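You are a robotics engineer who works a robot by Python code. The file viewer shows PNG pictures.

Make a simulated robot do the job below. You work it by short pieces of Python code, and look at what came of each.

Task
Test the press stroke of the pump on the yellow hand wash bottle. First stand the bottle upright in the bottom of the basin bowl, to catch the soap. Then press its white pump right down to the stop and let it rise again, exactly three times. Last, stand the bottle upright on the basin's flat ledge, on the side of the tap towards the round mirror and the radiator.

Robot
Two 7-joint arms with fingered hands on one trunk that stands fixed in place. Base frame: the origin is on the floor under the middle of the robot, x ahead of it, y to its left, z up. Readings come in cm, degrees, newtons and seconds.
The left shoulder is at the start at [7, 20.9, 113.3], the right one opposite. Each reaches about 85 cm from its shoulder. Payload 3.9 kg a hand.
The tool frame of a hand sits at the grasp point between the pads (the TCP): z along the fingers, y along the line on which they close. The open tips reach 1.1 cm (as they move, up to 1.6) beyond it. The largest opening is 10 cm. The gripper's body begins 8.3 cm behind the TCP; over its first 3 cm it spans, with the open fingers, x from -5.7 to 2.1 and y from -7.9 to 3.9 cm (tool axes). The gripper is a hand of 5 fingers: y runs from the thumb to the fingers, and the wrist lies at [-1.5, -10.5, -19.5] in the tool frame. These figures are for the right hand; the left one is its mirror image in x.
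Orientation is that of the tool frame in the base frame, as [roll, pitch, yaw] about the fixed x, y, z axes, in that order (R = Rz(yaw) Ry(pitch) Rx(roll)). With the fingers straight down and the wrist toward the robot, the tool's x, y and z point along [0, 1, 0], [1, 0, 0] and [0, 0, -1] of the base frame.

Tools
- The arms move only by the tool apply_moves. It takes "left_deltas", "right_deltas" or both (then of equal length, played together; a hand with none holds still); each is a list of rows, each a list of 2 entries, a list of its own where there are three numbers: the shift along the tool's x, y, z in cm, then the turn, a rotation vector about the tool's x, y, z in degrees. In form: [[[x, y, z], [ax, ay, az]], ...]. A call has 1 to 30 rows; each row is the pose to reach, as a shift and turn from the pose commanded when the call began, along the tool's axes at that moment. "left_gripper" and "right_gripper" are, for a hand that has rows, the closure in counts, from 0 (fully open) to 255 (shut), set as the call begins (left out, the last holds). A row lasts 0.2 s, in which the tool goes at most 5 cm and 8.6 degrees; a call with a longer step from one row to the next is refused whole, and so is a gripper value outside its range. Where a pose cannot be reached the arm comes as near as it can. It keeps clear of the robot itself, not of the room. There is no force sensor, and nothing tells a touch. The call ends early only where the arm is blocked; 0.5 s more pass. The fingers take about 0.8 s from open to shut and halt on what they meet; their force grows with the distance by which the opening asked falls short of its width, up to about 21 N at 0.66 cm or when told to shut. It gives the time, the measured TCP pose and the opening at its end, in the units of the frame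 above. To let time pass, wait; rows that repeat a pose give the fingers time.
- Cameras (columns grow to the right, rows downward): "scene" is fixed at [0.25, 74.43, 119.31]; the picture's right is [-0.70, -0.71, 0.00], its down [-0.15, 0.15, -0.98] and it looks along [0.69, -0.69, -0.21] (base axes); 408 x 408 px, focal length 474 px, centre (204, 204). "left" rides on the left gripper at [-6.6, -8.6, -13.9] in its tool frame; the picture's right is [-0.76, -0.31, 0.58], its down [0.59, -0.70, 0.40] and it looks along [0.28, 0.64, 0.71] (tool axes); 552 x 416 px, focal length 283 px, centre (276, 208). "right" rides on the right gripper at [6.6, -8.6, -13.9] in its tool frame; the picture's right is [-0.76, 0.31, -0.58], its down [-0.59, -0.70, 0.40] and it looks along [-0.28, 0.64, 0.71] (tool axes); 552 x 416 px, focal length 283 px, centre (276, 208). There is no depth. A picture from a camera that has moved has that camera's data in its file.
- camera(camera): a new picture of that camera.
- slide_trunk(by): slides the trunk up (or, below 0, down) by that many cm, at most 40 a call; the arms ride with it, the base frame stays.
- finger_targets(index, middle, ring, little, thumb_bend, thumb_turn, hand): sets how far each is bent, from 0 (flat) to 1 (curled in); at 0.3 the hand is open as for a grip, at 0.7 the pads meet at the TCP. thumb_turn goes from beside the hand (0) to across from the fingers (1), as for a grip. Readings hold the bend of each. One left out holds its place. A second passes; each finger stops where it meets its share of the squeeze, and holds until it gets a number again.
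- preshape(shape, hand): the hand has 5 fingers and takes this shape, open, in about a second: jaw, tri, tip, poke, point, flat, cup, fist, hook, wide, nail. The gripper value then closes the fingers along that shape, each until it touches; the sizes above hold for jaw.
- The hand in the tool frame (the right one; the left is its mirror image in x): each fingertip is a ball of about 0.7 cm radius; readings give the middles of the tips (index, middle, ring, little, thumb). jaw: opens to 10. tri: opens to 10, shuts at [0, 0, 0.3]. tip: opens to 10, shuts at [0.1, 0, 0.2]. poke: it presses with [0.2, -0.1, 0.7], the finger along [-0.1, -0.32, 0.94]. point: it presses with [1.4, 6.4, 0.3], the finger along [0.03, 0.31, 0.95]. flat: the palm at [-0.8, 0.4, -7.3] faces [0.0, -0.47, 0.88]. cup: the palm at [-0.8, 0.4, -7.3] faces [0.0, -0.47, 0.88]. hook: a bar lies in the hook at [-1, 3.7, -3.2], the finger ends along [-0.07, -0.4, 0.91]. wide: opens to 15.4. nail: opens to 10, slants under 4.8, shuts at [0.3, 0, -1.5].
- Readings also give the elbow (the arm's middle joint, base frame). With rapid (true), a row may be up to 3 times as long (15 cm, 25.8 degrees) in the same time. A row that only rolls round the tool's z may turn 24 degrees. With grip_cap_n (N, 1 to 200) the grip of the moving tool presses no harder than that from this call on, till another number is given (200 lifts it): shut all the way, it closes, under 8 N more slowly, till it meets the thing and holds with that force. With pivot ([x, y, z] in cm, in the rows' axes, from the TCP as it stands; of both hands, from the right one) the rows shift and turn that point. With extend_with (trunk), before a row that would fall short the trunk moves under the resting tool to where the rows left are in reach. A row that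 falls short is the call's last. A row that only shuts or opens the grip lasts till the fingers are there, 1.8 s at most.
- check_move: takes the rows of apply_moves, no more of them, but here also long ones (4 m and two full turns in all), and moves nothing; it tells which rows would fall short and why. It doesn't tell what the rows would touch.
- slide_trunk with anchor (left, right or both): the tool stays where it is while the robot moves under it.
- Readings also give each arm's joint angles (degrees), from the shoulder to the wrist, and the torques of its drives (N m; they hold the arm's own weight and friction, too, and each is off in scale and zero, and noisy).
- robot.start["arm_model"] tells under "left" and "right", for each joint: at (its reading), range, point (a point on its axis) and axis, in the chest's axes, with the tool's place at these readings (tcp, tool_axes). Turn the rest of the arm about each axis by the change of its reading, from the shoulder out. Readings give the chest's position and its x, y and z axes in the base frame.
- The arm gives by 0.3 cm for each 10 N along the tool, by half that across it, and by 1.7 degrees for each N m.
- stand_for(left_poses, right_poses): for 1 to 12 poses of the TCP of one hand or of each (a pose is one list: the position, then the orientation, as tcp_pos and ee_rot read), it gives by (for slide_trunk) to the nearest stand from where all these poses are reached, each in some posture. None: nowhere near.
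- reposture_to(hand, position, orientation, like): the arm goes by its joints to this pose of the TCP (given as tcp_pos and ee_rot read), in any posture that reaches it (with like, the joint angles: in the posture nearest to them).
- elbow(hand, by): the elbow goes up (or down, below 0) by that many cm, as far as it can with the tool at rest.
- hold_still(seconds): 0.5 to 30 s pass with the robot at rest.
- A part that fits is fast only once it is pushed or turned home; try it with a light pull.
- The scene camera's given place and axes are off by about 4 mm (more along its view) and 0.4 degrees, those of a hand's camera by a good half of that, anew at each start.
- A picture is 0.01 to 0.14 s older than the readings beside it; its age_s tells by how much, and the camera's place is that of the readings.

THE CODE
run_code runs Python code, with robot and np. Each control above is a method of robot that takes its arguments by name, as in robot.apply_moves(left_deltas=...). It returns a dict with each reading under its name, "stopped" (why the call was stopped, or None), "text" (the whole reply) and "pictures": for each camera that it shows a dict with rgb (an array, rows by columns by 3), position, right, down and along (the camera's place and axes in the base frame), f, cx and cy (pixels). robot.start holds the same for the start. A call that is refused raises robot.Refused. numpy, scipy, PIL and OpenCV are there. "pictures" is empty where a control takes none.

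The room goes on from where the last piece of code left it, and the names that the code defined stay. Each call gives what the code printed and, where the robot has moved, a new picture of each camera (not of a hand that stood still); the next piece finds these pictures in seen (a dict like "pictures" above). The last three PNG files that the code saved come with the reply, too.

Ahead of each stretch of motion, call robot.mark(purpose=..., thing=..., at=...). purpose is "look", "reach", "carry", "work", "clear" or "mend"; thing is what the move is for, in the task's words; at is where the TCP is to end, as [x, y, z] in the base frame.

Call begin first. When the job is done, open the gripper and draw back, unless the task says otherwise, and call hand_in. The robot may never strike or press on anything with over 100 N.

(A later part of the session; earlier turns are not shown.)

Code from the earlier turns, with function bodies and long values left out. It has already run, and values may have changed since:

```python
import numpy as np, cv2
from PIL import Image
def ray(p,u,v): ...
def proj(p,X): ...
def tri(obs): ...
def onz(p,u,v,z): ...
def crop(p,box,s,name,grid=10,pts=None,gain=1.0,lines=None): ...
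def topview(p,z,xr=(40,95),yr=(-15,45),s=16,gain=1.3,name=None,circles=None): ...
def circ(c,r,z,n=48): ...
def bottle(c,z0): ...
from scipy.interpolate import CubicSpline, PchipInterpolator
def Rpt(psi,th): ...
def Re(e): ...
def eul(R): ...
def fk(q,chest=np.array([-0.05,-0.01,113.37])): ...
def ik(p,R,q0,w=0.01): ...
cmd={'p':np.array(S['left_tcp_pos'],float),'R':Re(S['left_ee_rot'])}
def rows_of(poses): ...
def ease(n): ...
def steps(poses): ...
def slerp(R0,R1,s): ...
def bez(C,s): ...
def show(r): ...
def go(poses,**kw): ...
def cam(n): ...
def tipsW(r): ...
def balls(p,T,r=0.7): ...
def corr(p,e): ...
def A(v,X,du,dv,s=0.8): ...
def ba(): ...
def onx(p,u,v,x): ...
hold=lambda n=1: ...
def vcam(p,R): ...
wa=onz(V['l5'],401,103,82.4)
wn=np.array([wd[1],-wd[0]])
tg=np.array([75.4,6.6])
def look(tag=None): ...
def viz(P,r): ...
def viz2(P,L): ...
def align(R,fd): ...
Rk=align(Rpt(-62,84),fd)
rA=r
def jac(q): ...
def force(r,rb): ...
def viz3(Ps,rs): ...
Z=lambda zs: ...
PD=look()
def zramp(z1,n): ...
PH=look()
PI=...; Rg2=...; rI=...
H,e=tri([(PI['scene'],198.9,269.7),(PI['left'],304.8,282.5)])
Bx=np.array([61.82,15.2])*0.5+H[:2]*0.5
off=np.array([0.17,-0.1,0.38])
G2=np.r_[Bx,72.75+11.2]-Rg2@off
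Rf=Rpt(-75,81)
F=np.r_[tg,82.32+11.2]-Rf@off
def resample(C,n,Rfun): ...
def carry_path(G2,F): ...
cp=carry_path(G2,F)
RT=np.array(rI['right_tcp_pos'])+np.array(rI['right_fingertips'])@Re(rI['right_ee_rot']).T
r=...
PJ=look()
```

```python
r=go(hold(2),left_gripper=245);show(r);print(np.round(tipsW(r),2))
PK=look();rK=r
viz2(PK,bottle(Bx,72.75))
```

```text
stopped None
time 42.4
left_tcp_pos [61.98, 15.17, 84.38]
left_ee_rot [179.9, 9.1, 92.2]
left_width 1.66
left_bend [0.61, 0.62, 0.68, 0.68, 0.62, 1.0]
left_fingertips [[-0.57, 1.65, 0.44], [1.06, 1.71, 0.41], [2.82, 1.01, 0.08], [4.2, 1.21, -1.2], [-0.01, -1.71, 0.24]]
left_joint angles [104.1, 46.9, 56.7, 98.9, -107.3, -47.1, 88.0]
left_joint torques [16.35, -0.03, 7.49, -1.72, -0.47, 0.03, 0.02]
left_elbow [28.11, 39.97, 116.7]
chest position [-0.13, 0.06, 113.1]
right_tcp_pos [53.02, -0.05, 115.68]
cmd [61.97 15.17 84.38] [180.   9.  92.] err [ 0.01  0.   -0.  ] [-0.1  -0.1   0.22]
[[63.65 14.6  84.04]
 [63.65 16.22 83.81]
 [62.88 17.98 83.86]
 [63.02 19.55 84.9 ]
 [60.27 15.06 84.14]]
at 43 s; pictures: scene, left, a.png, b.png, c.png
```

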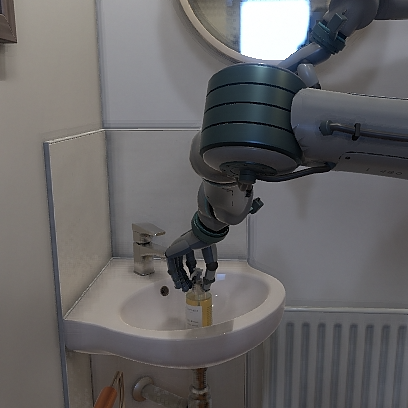

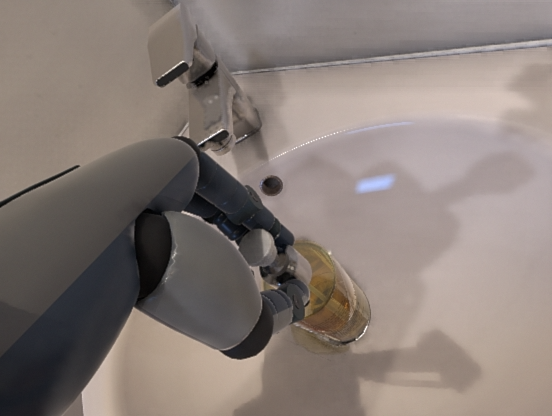

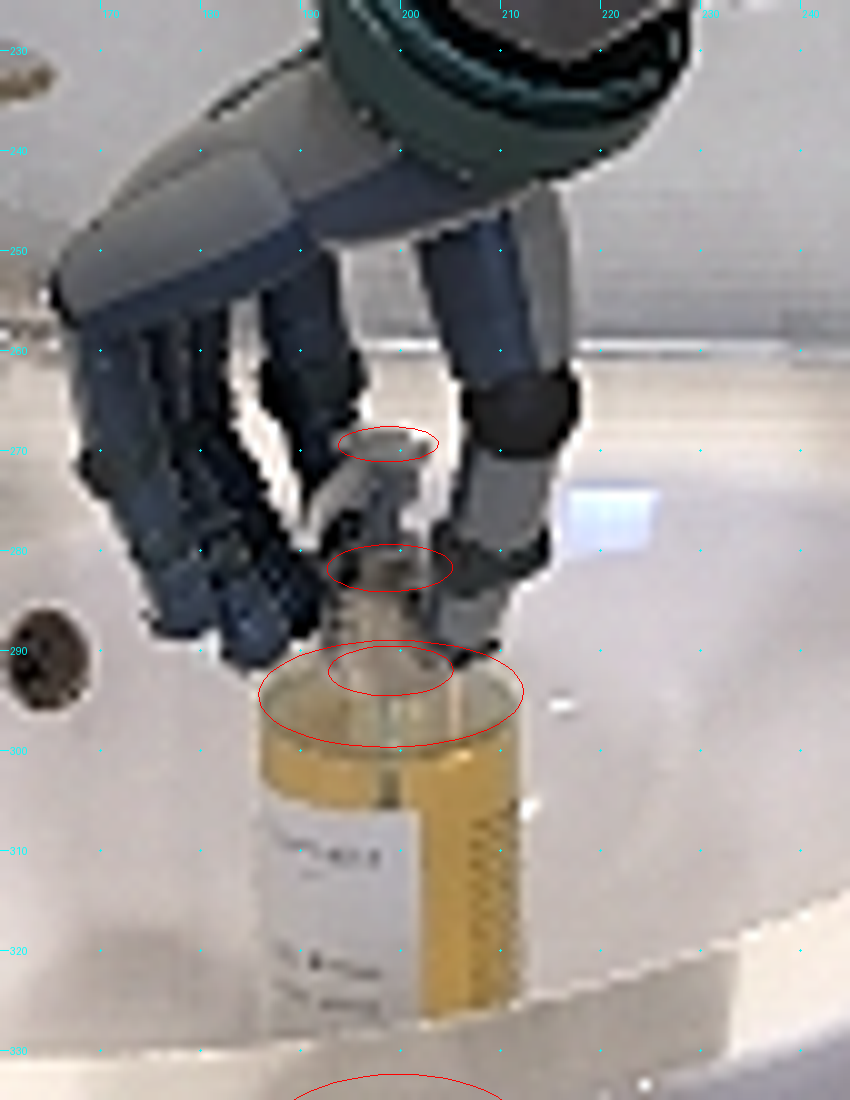

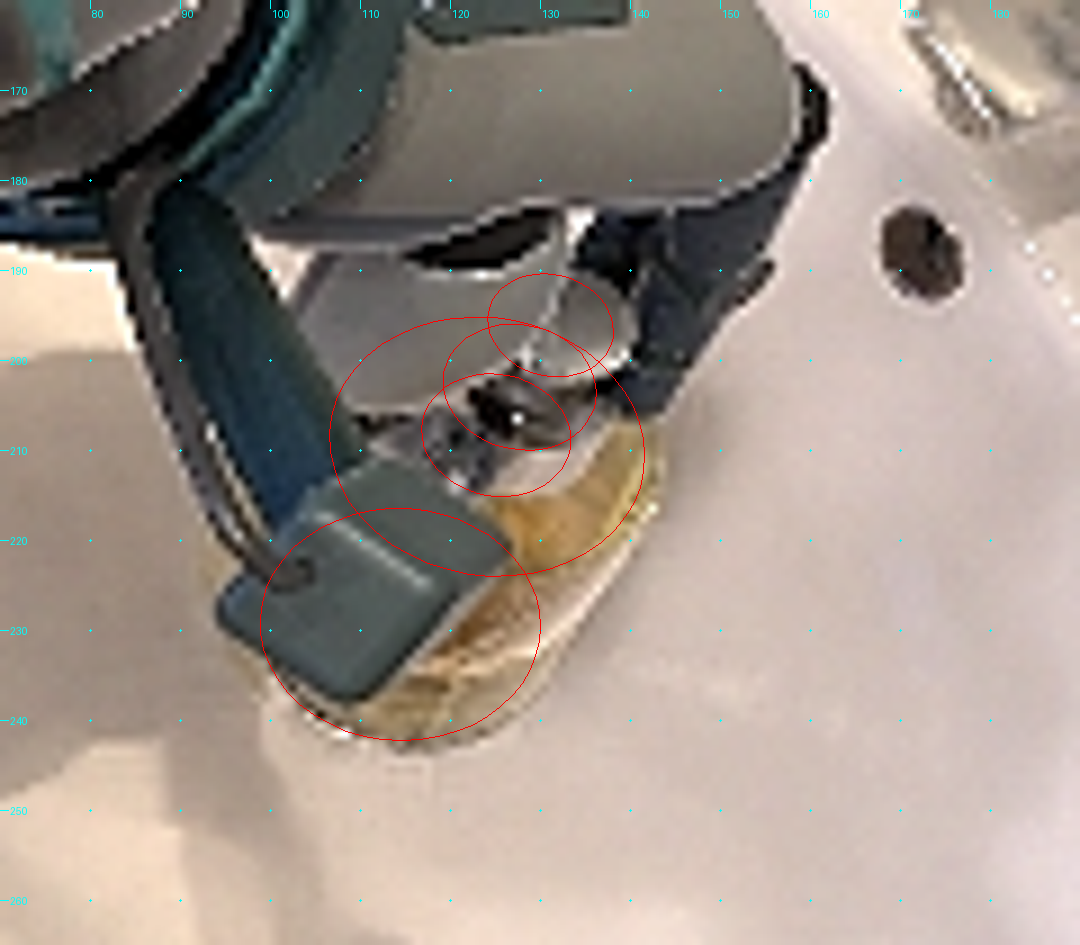

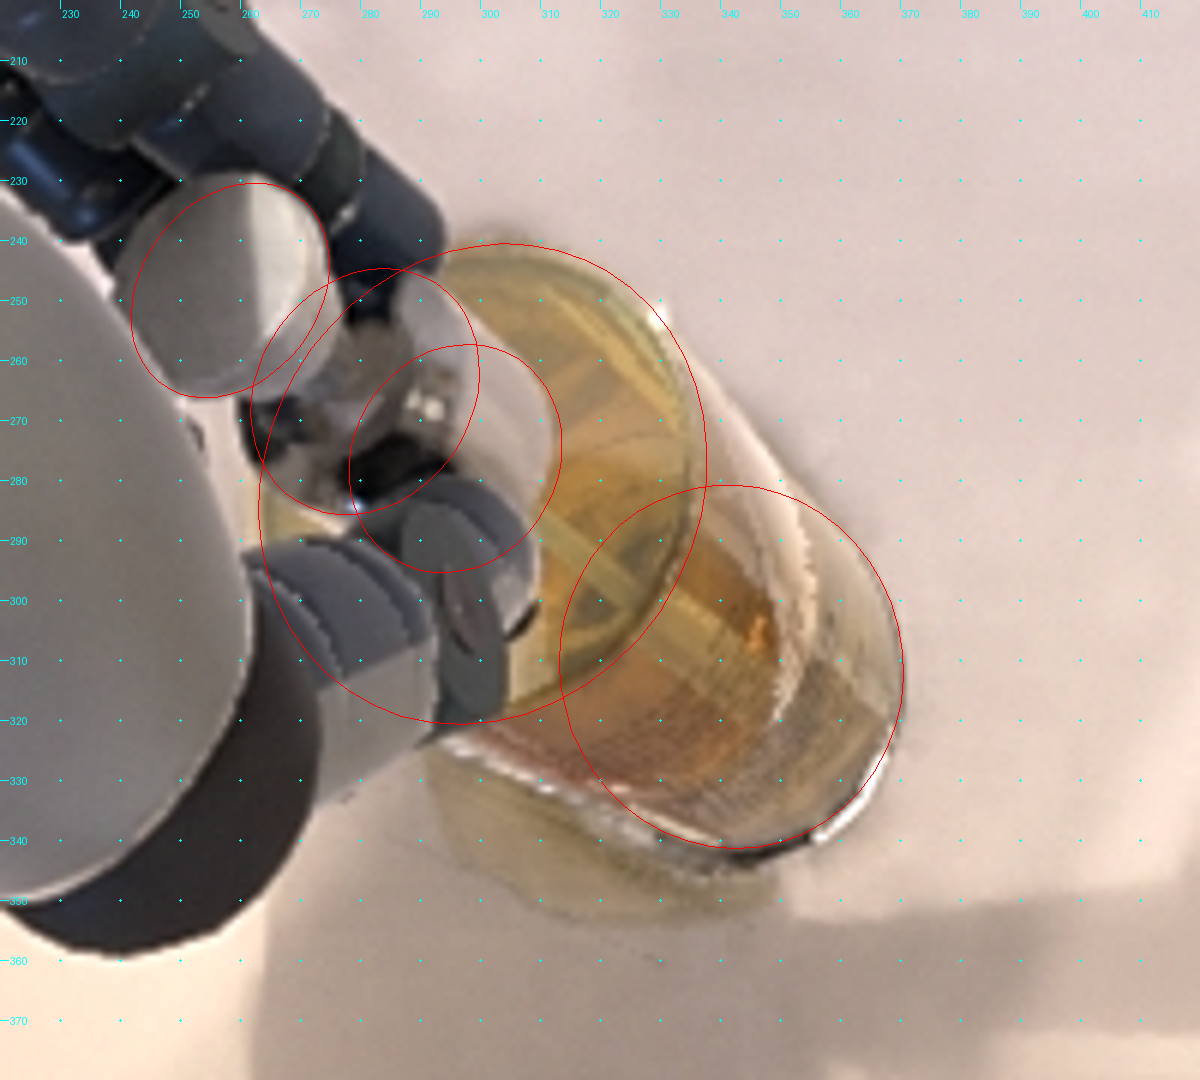

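```python
robot.mark(purpose="carry",thing="yellow hand wash bottle",at=[float(a) for a in np.round(F,1)])
p0=cmd['p'].copy()
ph=[(bez([p0,p0+[0,0,7],[62.3,14.6,94.6],[64.3,12.0,95.3]],s),Rg2) for s in ease(11)]
print(steps(ph))
r=go(ph);show(r)
PL=look();rL=r
Bc=np.array(r['left_tcp_pos'])+Re(r['left_ee_rot'])@off;print(Bc)
L=bottle(Bc[:2],Bc[2]-11.2)
crop(PL['scene'],(160,185,245,315),9,'a.png',gain=1.6,lines=L)
Image.fromarray(np.clip(PL['right']['rgb']*1.6,0,255).astype(np.uint8)).resize((1104,832)).save('b.png')
crop(PL['left'],(220,200,420,380),6,'c.png',gain=1.4,lines=L)
```

```text
(np.float64(1.86), np.float64(0.0))
stopped None
time 45.3
left_tcp_pos [64.39, 11.96, 95.3]
left_ee_rot [180.0, 9.1, 92.2]
left_width 1.59
left_bend [0.61, 0.62, 0.68, 0.69, 0.62, 1.0]
left_fingertips [[-0.57, 1.65, 0.44], [1.06, 1.71, 0.41], [2.82, 1.01, 0.08], [4.2, 1.21, -1.2], [-0.01, -1.71, 0.24]]
left_joint angles [112.9, 42.0, 62.3, 94.6, -87.7, -57.7, 81.2]
left_joint torques [17.79, -0.67, 8.26, -2.9, -0.72, 0.31, 0.11]
left_elbow [28.41, 38.23, 120.82]
chest position [-0.01, -0.01, 113.13]
right_tcp_pos [53.06, -0.03, 115.66]
cmd [64.3 12.  95.3] [180.   9.  92.] err [ 0.09 -0.04  0.  ] [-0.1 -0.   0.2]
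[64.28593703 12.06384207 94.89789588]
at 46 s; pictures: scene, left, a.png, b.png, c.png
```

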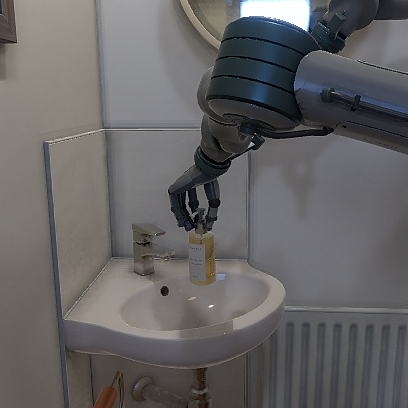

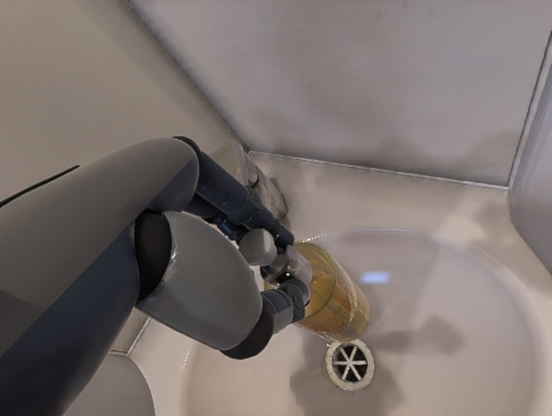

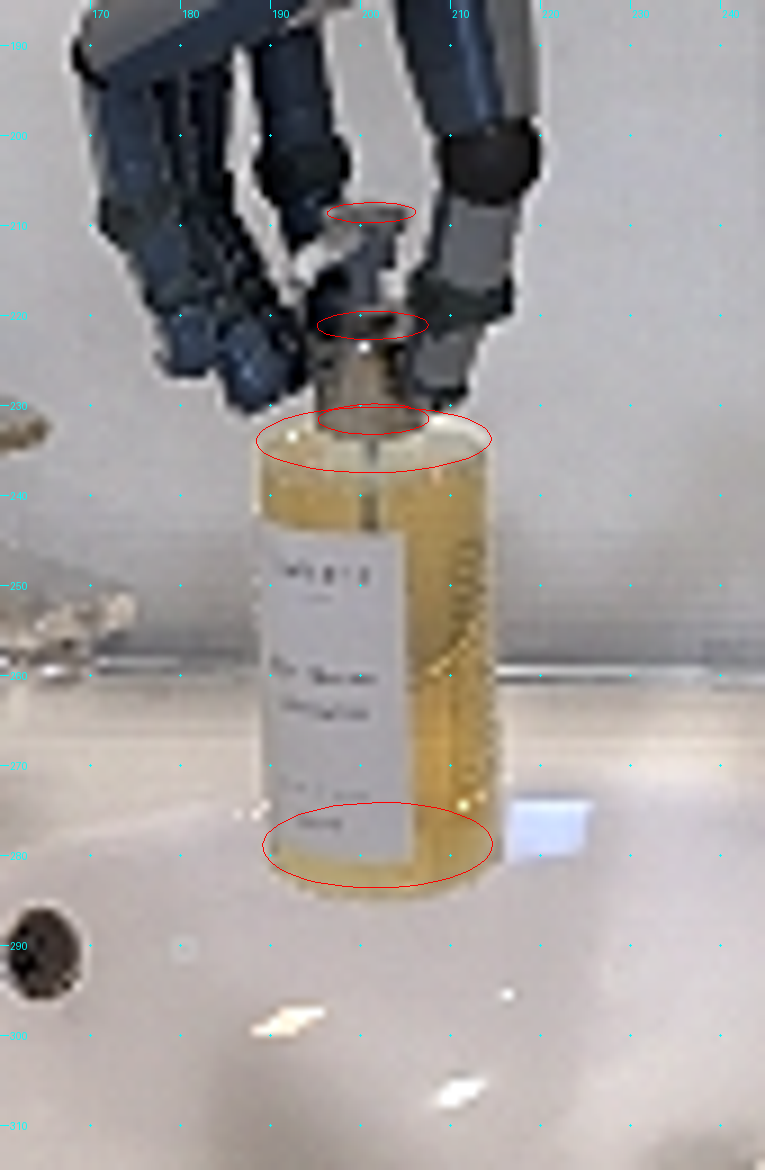

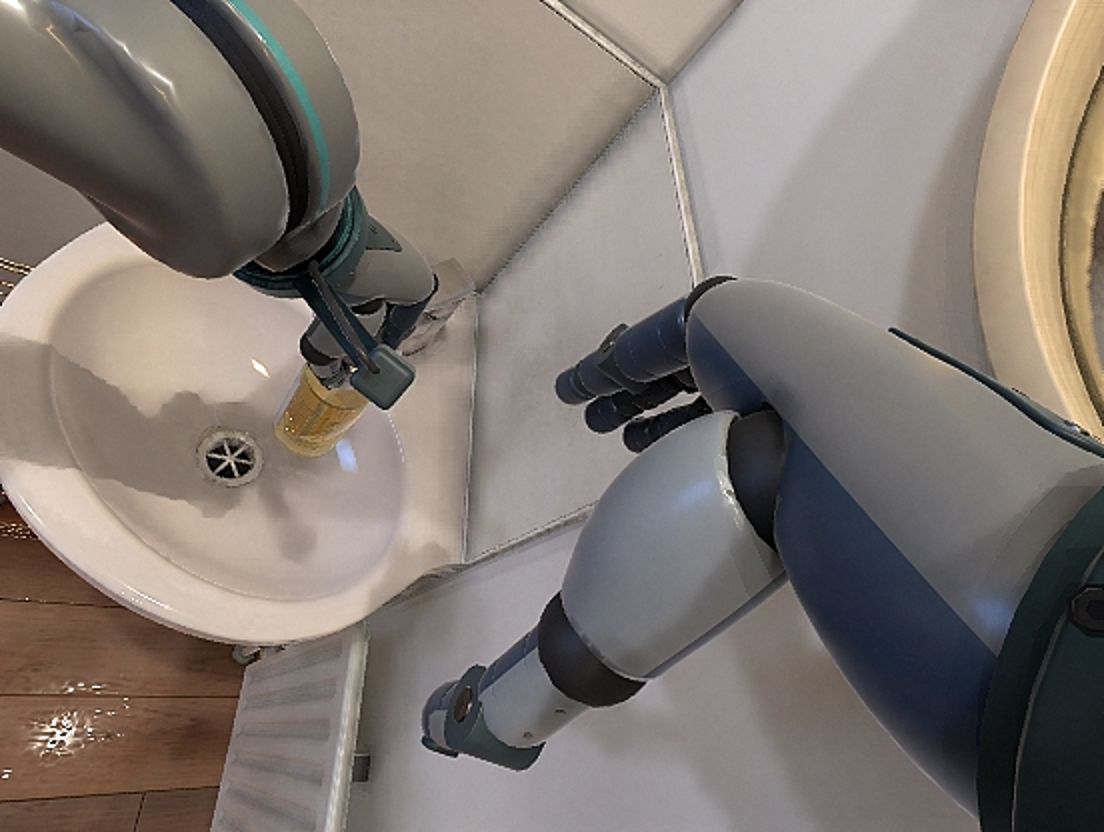

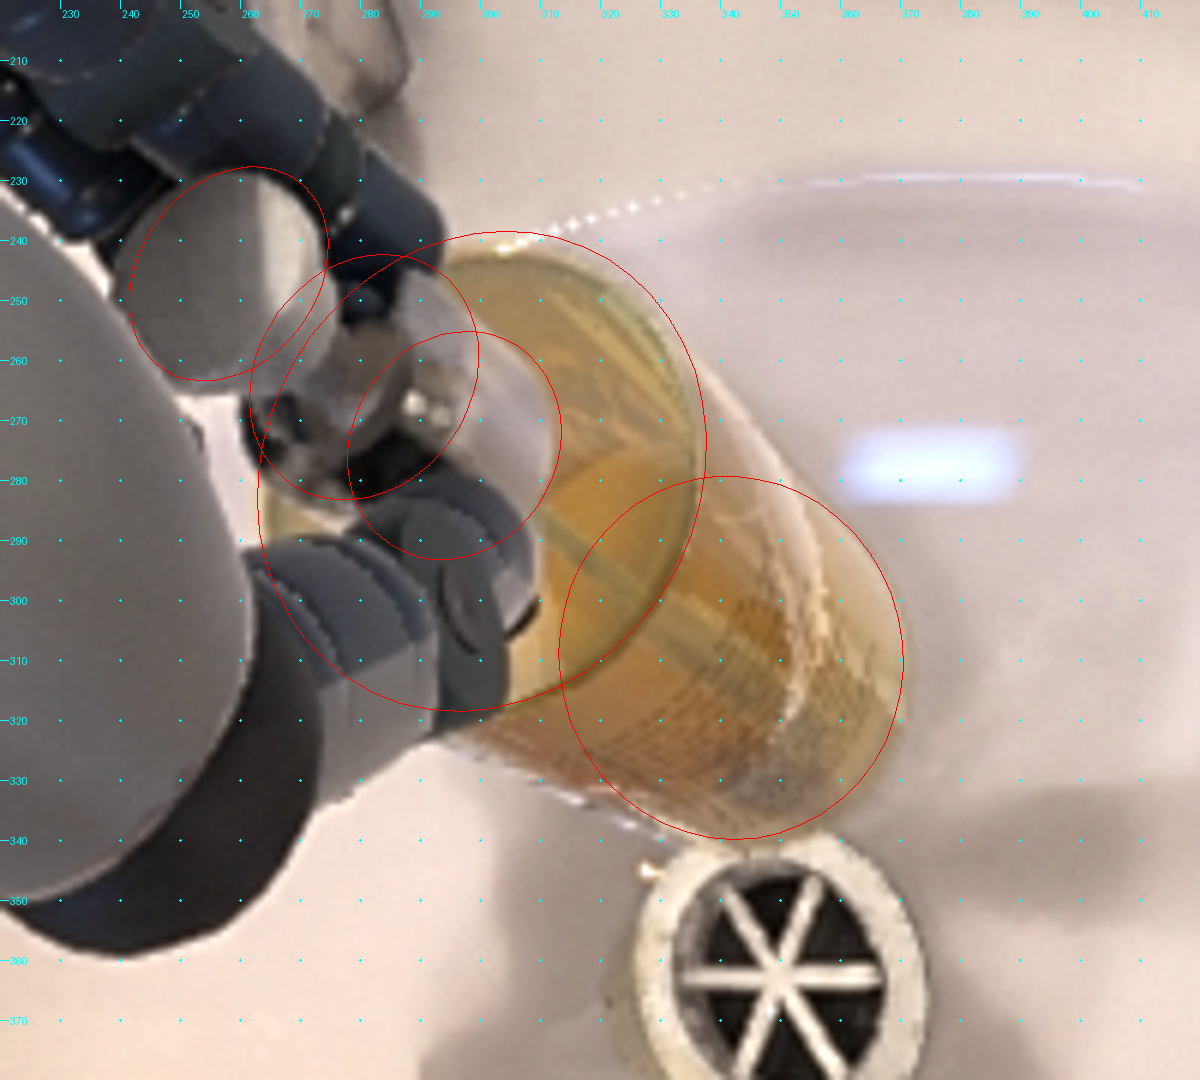

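```python
p0=cmd['p'].copy()
C=[p0,[65.7,10.6,95.4],[67.5,9.2,95.45],[71,7.5,95.45],[F[0]-1.3,F[1]+0.25,95.35],[F[0]-0.2,F[1]+0.03,94.85],[F[0],F[1],F[2]+0.3]]
ph=resample(C,14,lambda s:Rpt(-88+13*np.clip((s-0.35)/0.55,0,1),81))
print(steps(ph));ck=robot.check_move(left_deltas=rows_of(ph))['text'];print(ck)
if 'every row is in reach' in ck:
    r=go(ph);show(r)
    PM=look();rM=r
    Bc=np.array(r['left_tcp_pos'])+Re(r['left_ee_rot'])@off;print(Bc)
    L=bottle(Bc[:2],Bc[2]-11.2)
    crop(PM['scene'],(125,170,225,290),9,'a.png',gain=1.6,lines=L)
    Image.fromarray(np.clip(PM['right']['rgb']*1.6,0,255).astype(np.uint8)).resize((1104,832)).save('b.png')
    crop(PM['left'],(220,200,420,380),6,'c.png',gain=1.4,lines=L)
```

```text
(np.float64(1.44), np.float64(2.52))
every row is in reach
left fingertips at the last pose, as now bent (base frame): [[77.3, 6.3, 93.9], [76.9, 7.9, 93.7], [75.8, 9.4, 93.7], [75.5, 11.0, 94.7], [73.9, 6.0, 94.0]]
stopped None
time 49.1
left_tcp_pos [75.62, 6.59, 94.31]
left_ee_rot [-180.0, 9.2, 105.2]
left_width 1.57
left_bend [0.62, 0.62, 0.68, 0.69, 0.64, 1.0]
left_fingertips [[-0.57, 1.65, 0.44], [1.06, 1.71, 0.41], [2.82, 1.01, 0.08], [4.2, 1.21, -1.2], [0.08, -1.66, 0.34]]
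left_joint angles [101.9, 13.9, 65.5, 53.6, -80.0, -61.4, 82.2]
left_joint torques [22.24, 1.46, 6.32, -3.55, -0.75, 0.34, 0.11]
left_elbow [35.04, 25.11, 117.8]
chest position [0.02, -0.01, 113.1]
right_tcp_pos [53.08, -0.04, 115.66]
cmd [75.52  6.52 94.22] [180.   9. 105.] err [0.1  0.07 0.09] [-0.19 -0.05  0.2 ]
[75.49542882  6.66709412 93.90770842]
at 49 s; pictures: scene, left, a.png, b.png, c.png
```

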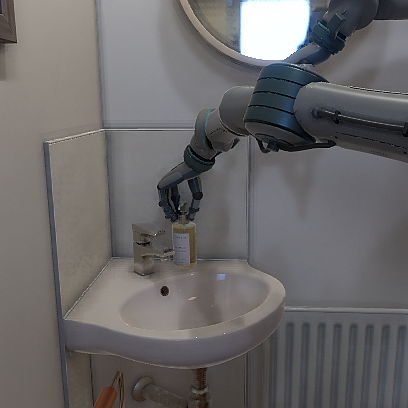

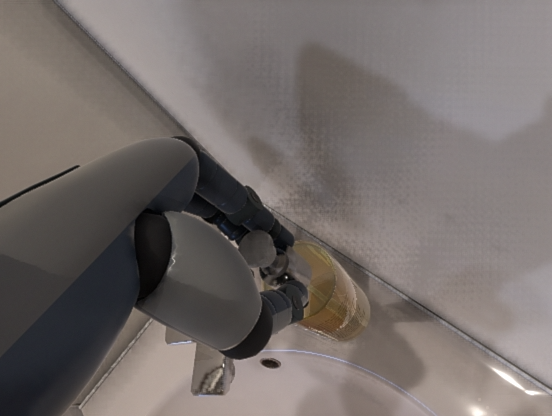

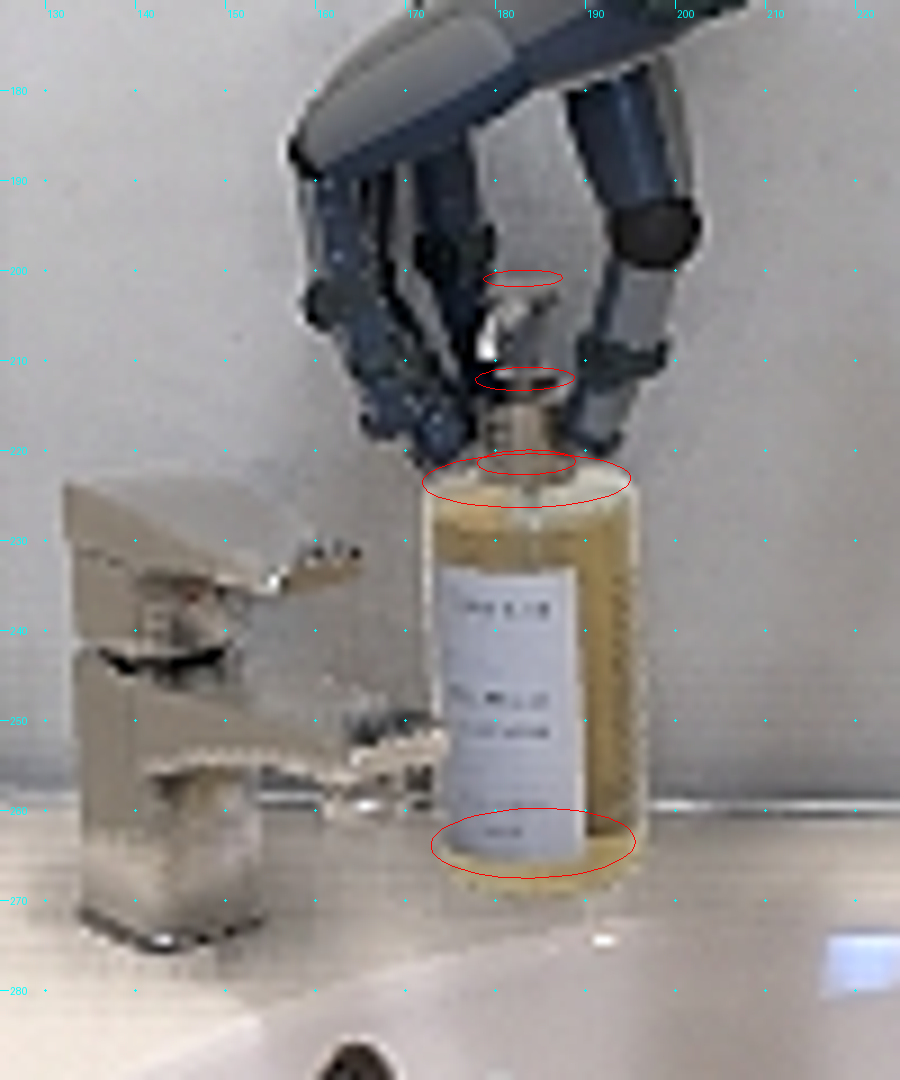

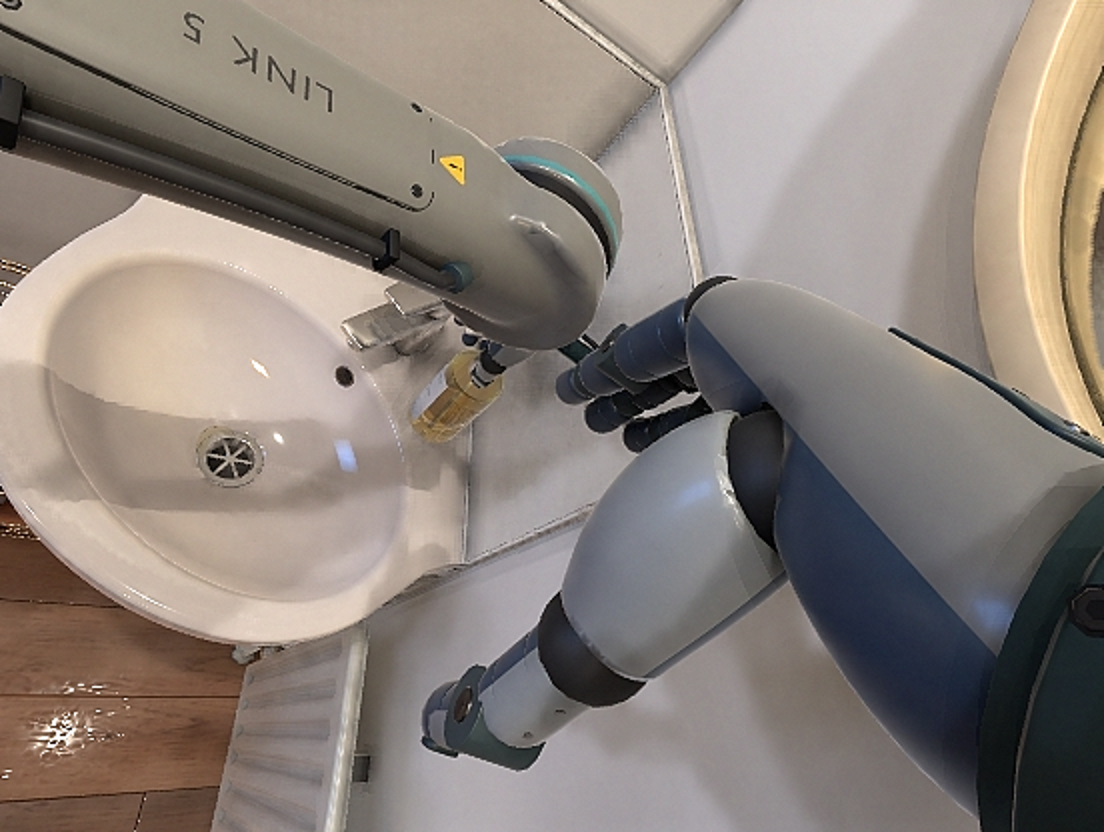

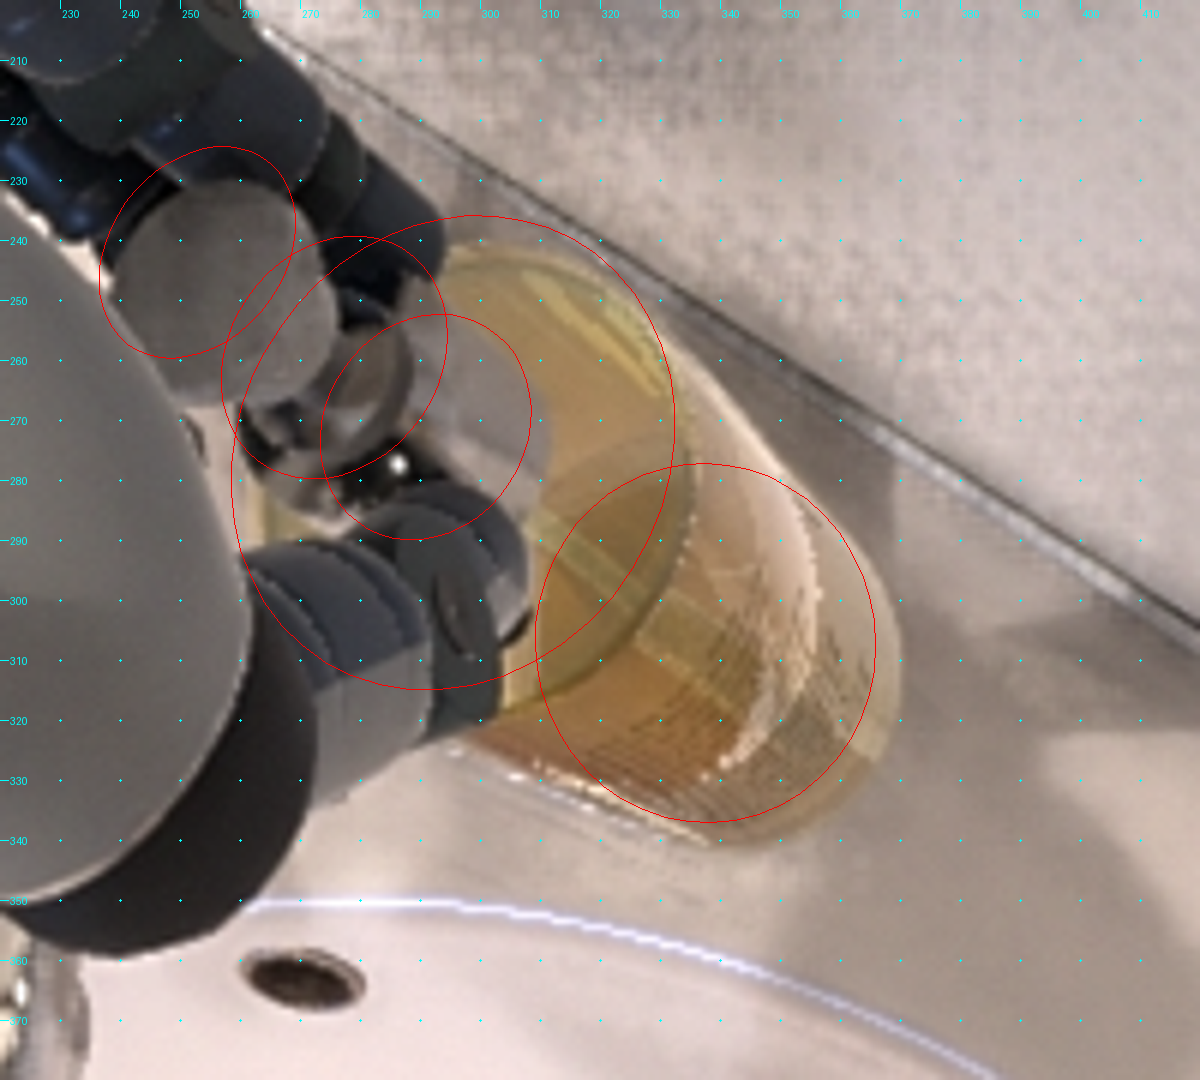

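```python
p0=cmd['p'].copy()
r=go([(p0+[0,0,-0.22],Rf),(p0+[0,0,-0.42],Rf)]);show(r);print(force(r,rM))
PN=look();rN=r
a=crop(PM['scene'],(160,190,210,280),10,None,gain=1.6);b=crop(PN['scene'],(160,190,210,280),10,None,gain=1.6)
im=Image.new('RGB',(1000,900));im.paste(a,(0,0));im.paste(b,(500,0));im.save('a.png')
```

```text
stopped None
time 49.8
left_tcp_pos [75.53, 6.41, 94.06]
left_ee_rot [179.9, 9.3, 105.0]
left_width 1.58
left_bend [0.62, 0.63, 0.68, 0.69, 0.62, 1.0]
left_fingertips [[-0.57, 1.65, 0.44], [1.11, 1.53, 0.41], [2.82, 1.01, 0.08], [4.2, 1.21, -1.2], [0.08, -1.66, 0.34]]
left_joint angles [101.7, 13.7, 65.3, 53.2, -80.1, -60.8, 82.0]
left_joint torques [19.37, 1.12, 4.52, -4.02, -0.56, -0.14, -0.02]
left_elbow [35.34, 24.73, 117.62]
chest position [-0.04, -0.11, 113.16]
right_tcp_pos [52.98, -0.06, 115.7]
cmd [75.52  6.52 93.8 ] [180.   9. 105.] err [ 0.01 -0.11  0.26] [-0.26 -0.17  0.02]
[-0.4 -1.1  4.2]
at 50 s; pictures: scene, a.png
```

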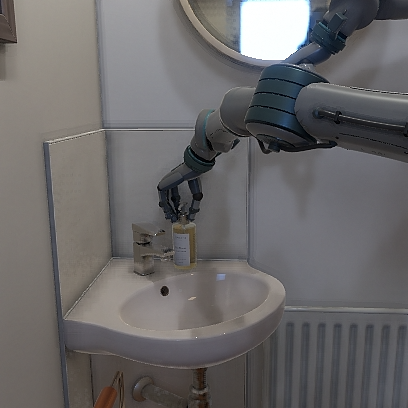

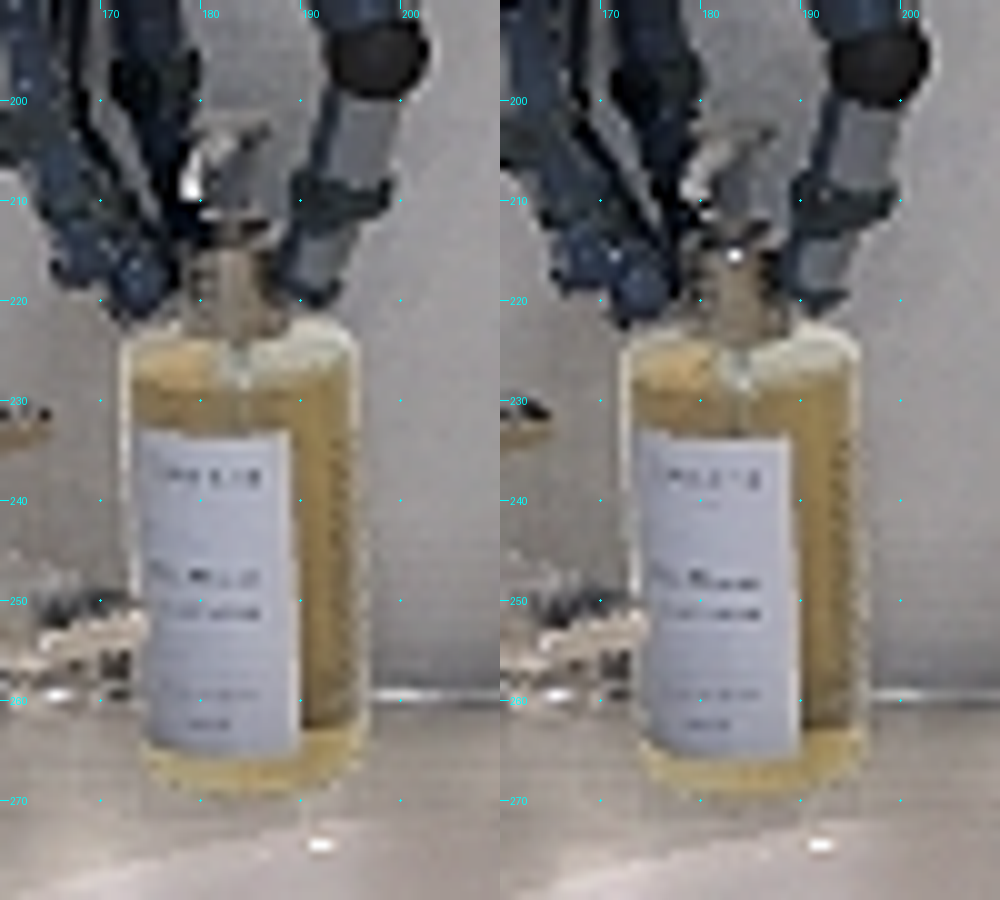

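```python
robot.mark(purpose="clear",thing="yellow hand wash bottle",at=[56,25,110])
r=go(hold(2),left_gripper=138);show(r)
PO=look()
a=crop(PO['scene'],(150,185,220,280),9,'a.png',gain=1.6)
if r['left_width']>4:
    p0=cmd['p'].copy()
    C=[p0,p0+[0,0,2.5],p0+[-0.1,0.1,4.8],p0+[-1.2,1.6,6.8],[70.5,12.5,102.8]]
    ph=resample(C,9,lambda s:Rf)
    print(steps(ph));ck=robot.check_move(left_deltas=rows_of(ph))['text'];print(ck)
    if 'every row is in reach' in ck:
        r=go(ph);show(r)
        if r['stopped'] is None:
            p0=cmd['p'].copy();p1=np.array([56,25,110.])
            ph=[(p0+(p1-p0)*s,Rf) for s in ease(9)]
            ck=robot.check_move(left_deltas=rows_of(ph))['text'];print(ck)
            if 'every row is in reach' in ck:
                r=go(ph,left_gripper=0);show(r)
PP=look()
crop(PP['scene'],(110,180,230,300),9,'b.png',gain=1.6,lines=bottle(tg,82.35))
topview(PP['left'],82.35,xr=(48,95),yr=(-10,40),s=20,name='c.png',gain=1.4,circles=[(*tg,2.55)])
```

```text
stopped None
time 51.0
left_tcp_pos [75.42, 6.54, 93.81]
left_ee_rot [179.9, 9.2, 105.1]
left_width 4.81
left_bend [0.51, 0.51, 0.51, 0.52, 0.52, 1.0]
left_fingertips [[-0.62, 3.0, 0.36], [1.06, 3.03, 0.35], [2.8, 3.04, 0.2], [4.31, 3.23, -1.24], [0.01, -3.09, 0.28]]
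left_joint angles [101.7, 13.9, 65.1, 53.6, -80.3, -60.8, 82.3]
left_joint torques [21.0, 0.8, 5.51, -3.65, -0.54, 0.13, 0.05]
left_elbow [35.22, 25.35, 117.81]
chest position [0.01, -0.09, 113.15]
right_tcp_pos [53.03, -0.04, 115.67]
cmd [75.52  6.52 93.8 ] [180.   9. 105.] err [-0.1   0.02  0.01] [-0.17 -0.15  0.12]
(np.float64(2.36), np.float64(0.0))
every row is in reach
left fingertips at the last pose, as now bent (base frame): [[73.5, 12.6, 102.5], [73.1, 14.2, 102.2], [72.8, 15.9, 102.3], [72.4, 17.6, 103.3], [67.5, 11.6, 102.5]]
stopped None
time 53.1
left_tcp_pos [70.47, 12.48, 102.72]
left_ee_rot [179.8, 9.2, 105.1]
left_width 4.47
left_bend [0.51, 0.51, 0.51, 0.52, 0.52, 1.0]
left_fingertips [[-0.62, 3.0, 0.36], [1.06, 3.03, 0.35], [2.8, 3.04, 0.2], [4.31, 3.23, -1.24], [0.01, -3.09, 0.28]]
left_joint angles [114.5, 31.0, 66.4, 75.5, -77.2, -69.6, 85.9]
left_joint torques [18.66, -0.69, 7.08, -3.84, -0.56, -0.01, -0.01]
left_elbow [31.33, 33.72, 123.12]
chest position [0.07, -0.05, 113.29]
right_tcp_pos [53.02, -0.05, 115.68]
cmd [ 70.5  12.5 102.8] [180.   9. 105.] err [-0.03 -0.02 -0.08] [-0.14 -0.24  0.13]
every row is in reach
left fingertips at the last pose, as now bent (base frame): [[59.0, 25.1, 109.7], [58.6, 26.7, 109.4], [58.3, 28.4, 109.4], [57.9, 30.1, 110.5], [53.0, 24.1, 109.7]]
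stopped None
time 55.3
left_tcp_pos [55.96, 25.01, 109.94]
left_ee_rot [179.9, 9.2, 105.0]
left_width 9.95
left_bend [0.3, 0.3, 0.31, 0.3, 0.27, 0.98]
left_fingertips [[-0.59, 5.5, 0.01], [1.04, 5.7, 0.42], [2.77, 5.72, -0.01], [4.22, 5.39, -2.09], [0.03, -5.81, 0.25]]
left_joint angles [134.2, 66.7, 65.1, 109.7, -70.8, -86.0, 86.2]
left_joint torques [12.1, -4.97, 7.6, -3.29, -0.54, -0.03, 0.0]
left_elbow [17.81, 46.2, 122.25]
chest position [0.07, -0.05, 113.31]
right_tcp_pos [53.02, -0.05, 115.68]
cmd [ 56.  25. 110.] [180.   9. 105.] err [-0.04  0.01 -0.06] [-0.17 -0.15  0.02]
at 55 s; pictures: scene, left, a.png, b.png, c.png
```

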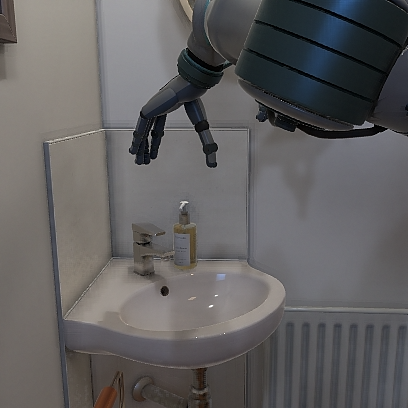

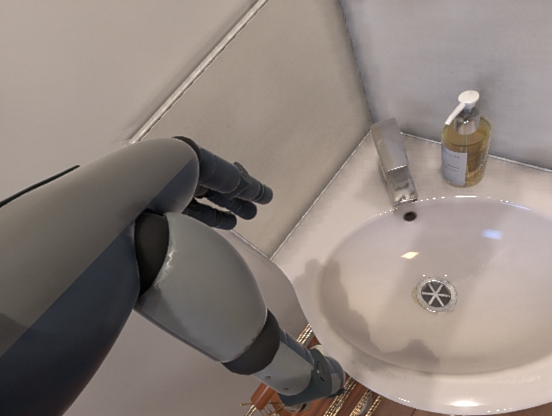

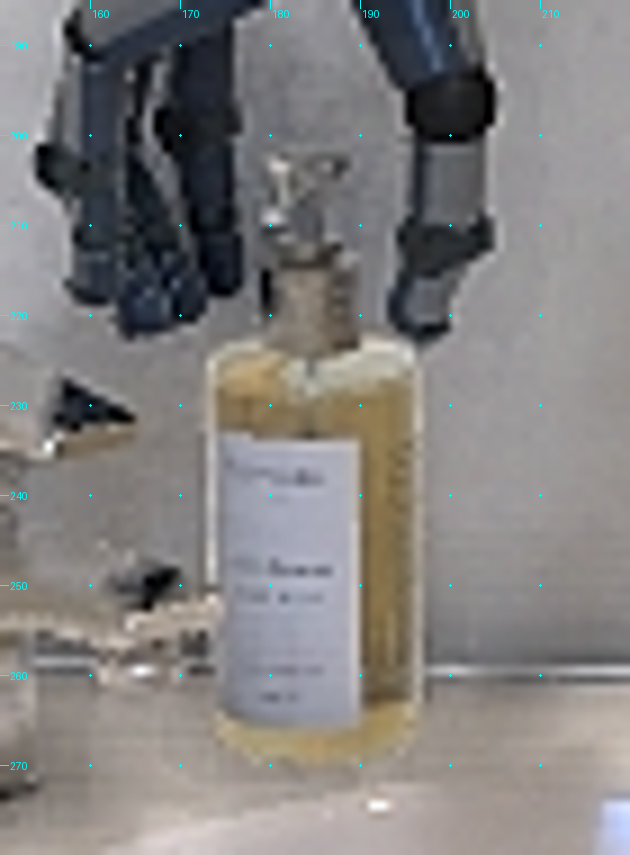

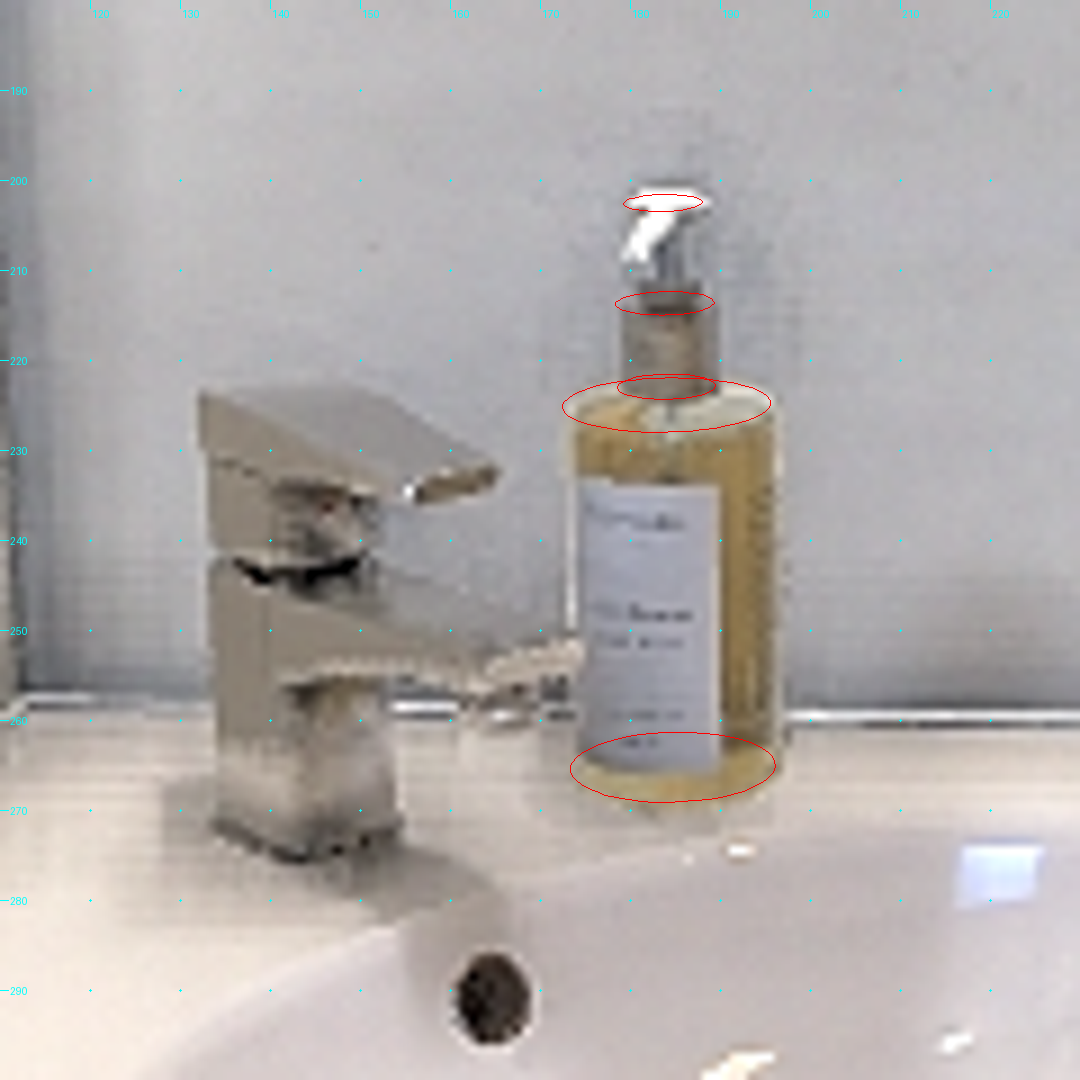

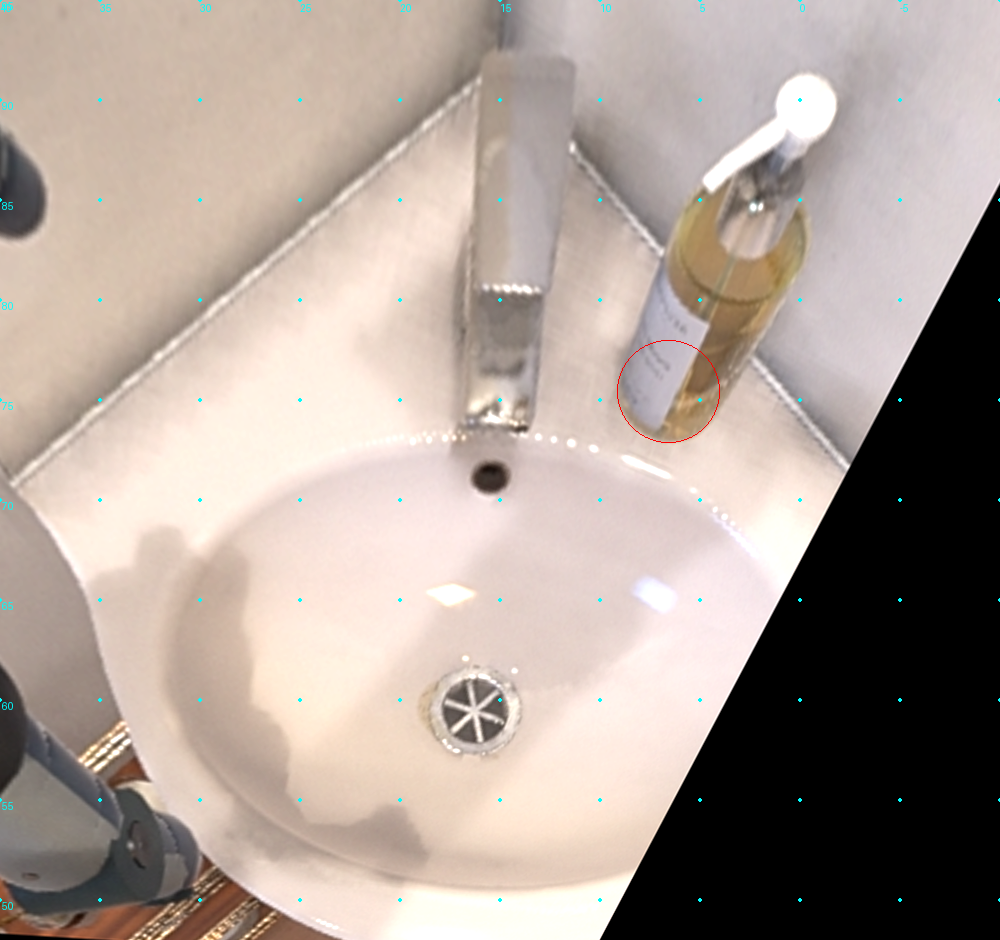

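Request:
hand_in()

```text
Handed in.
```

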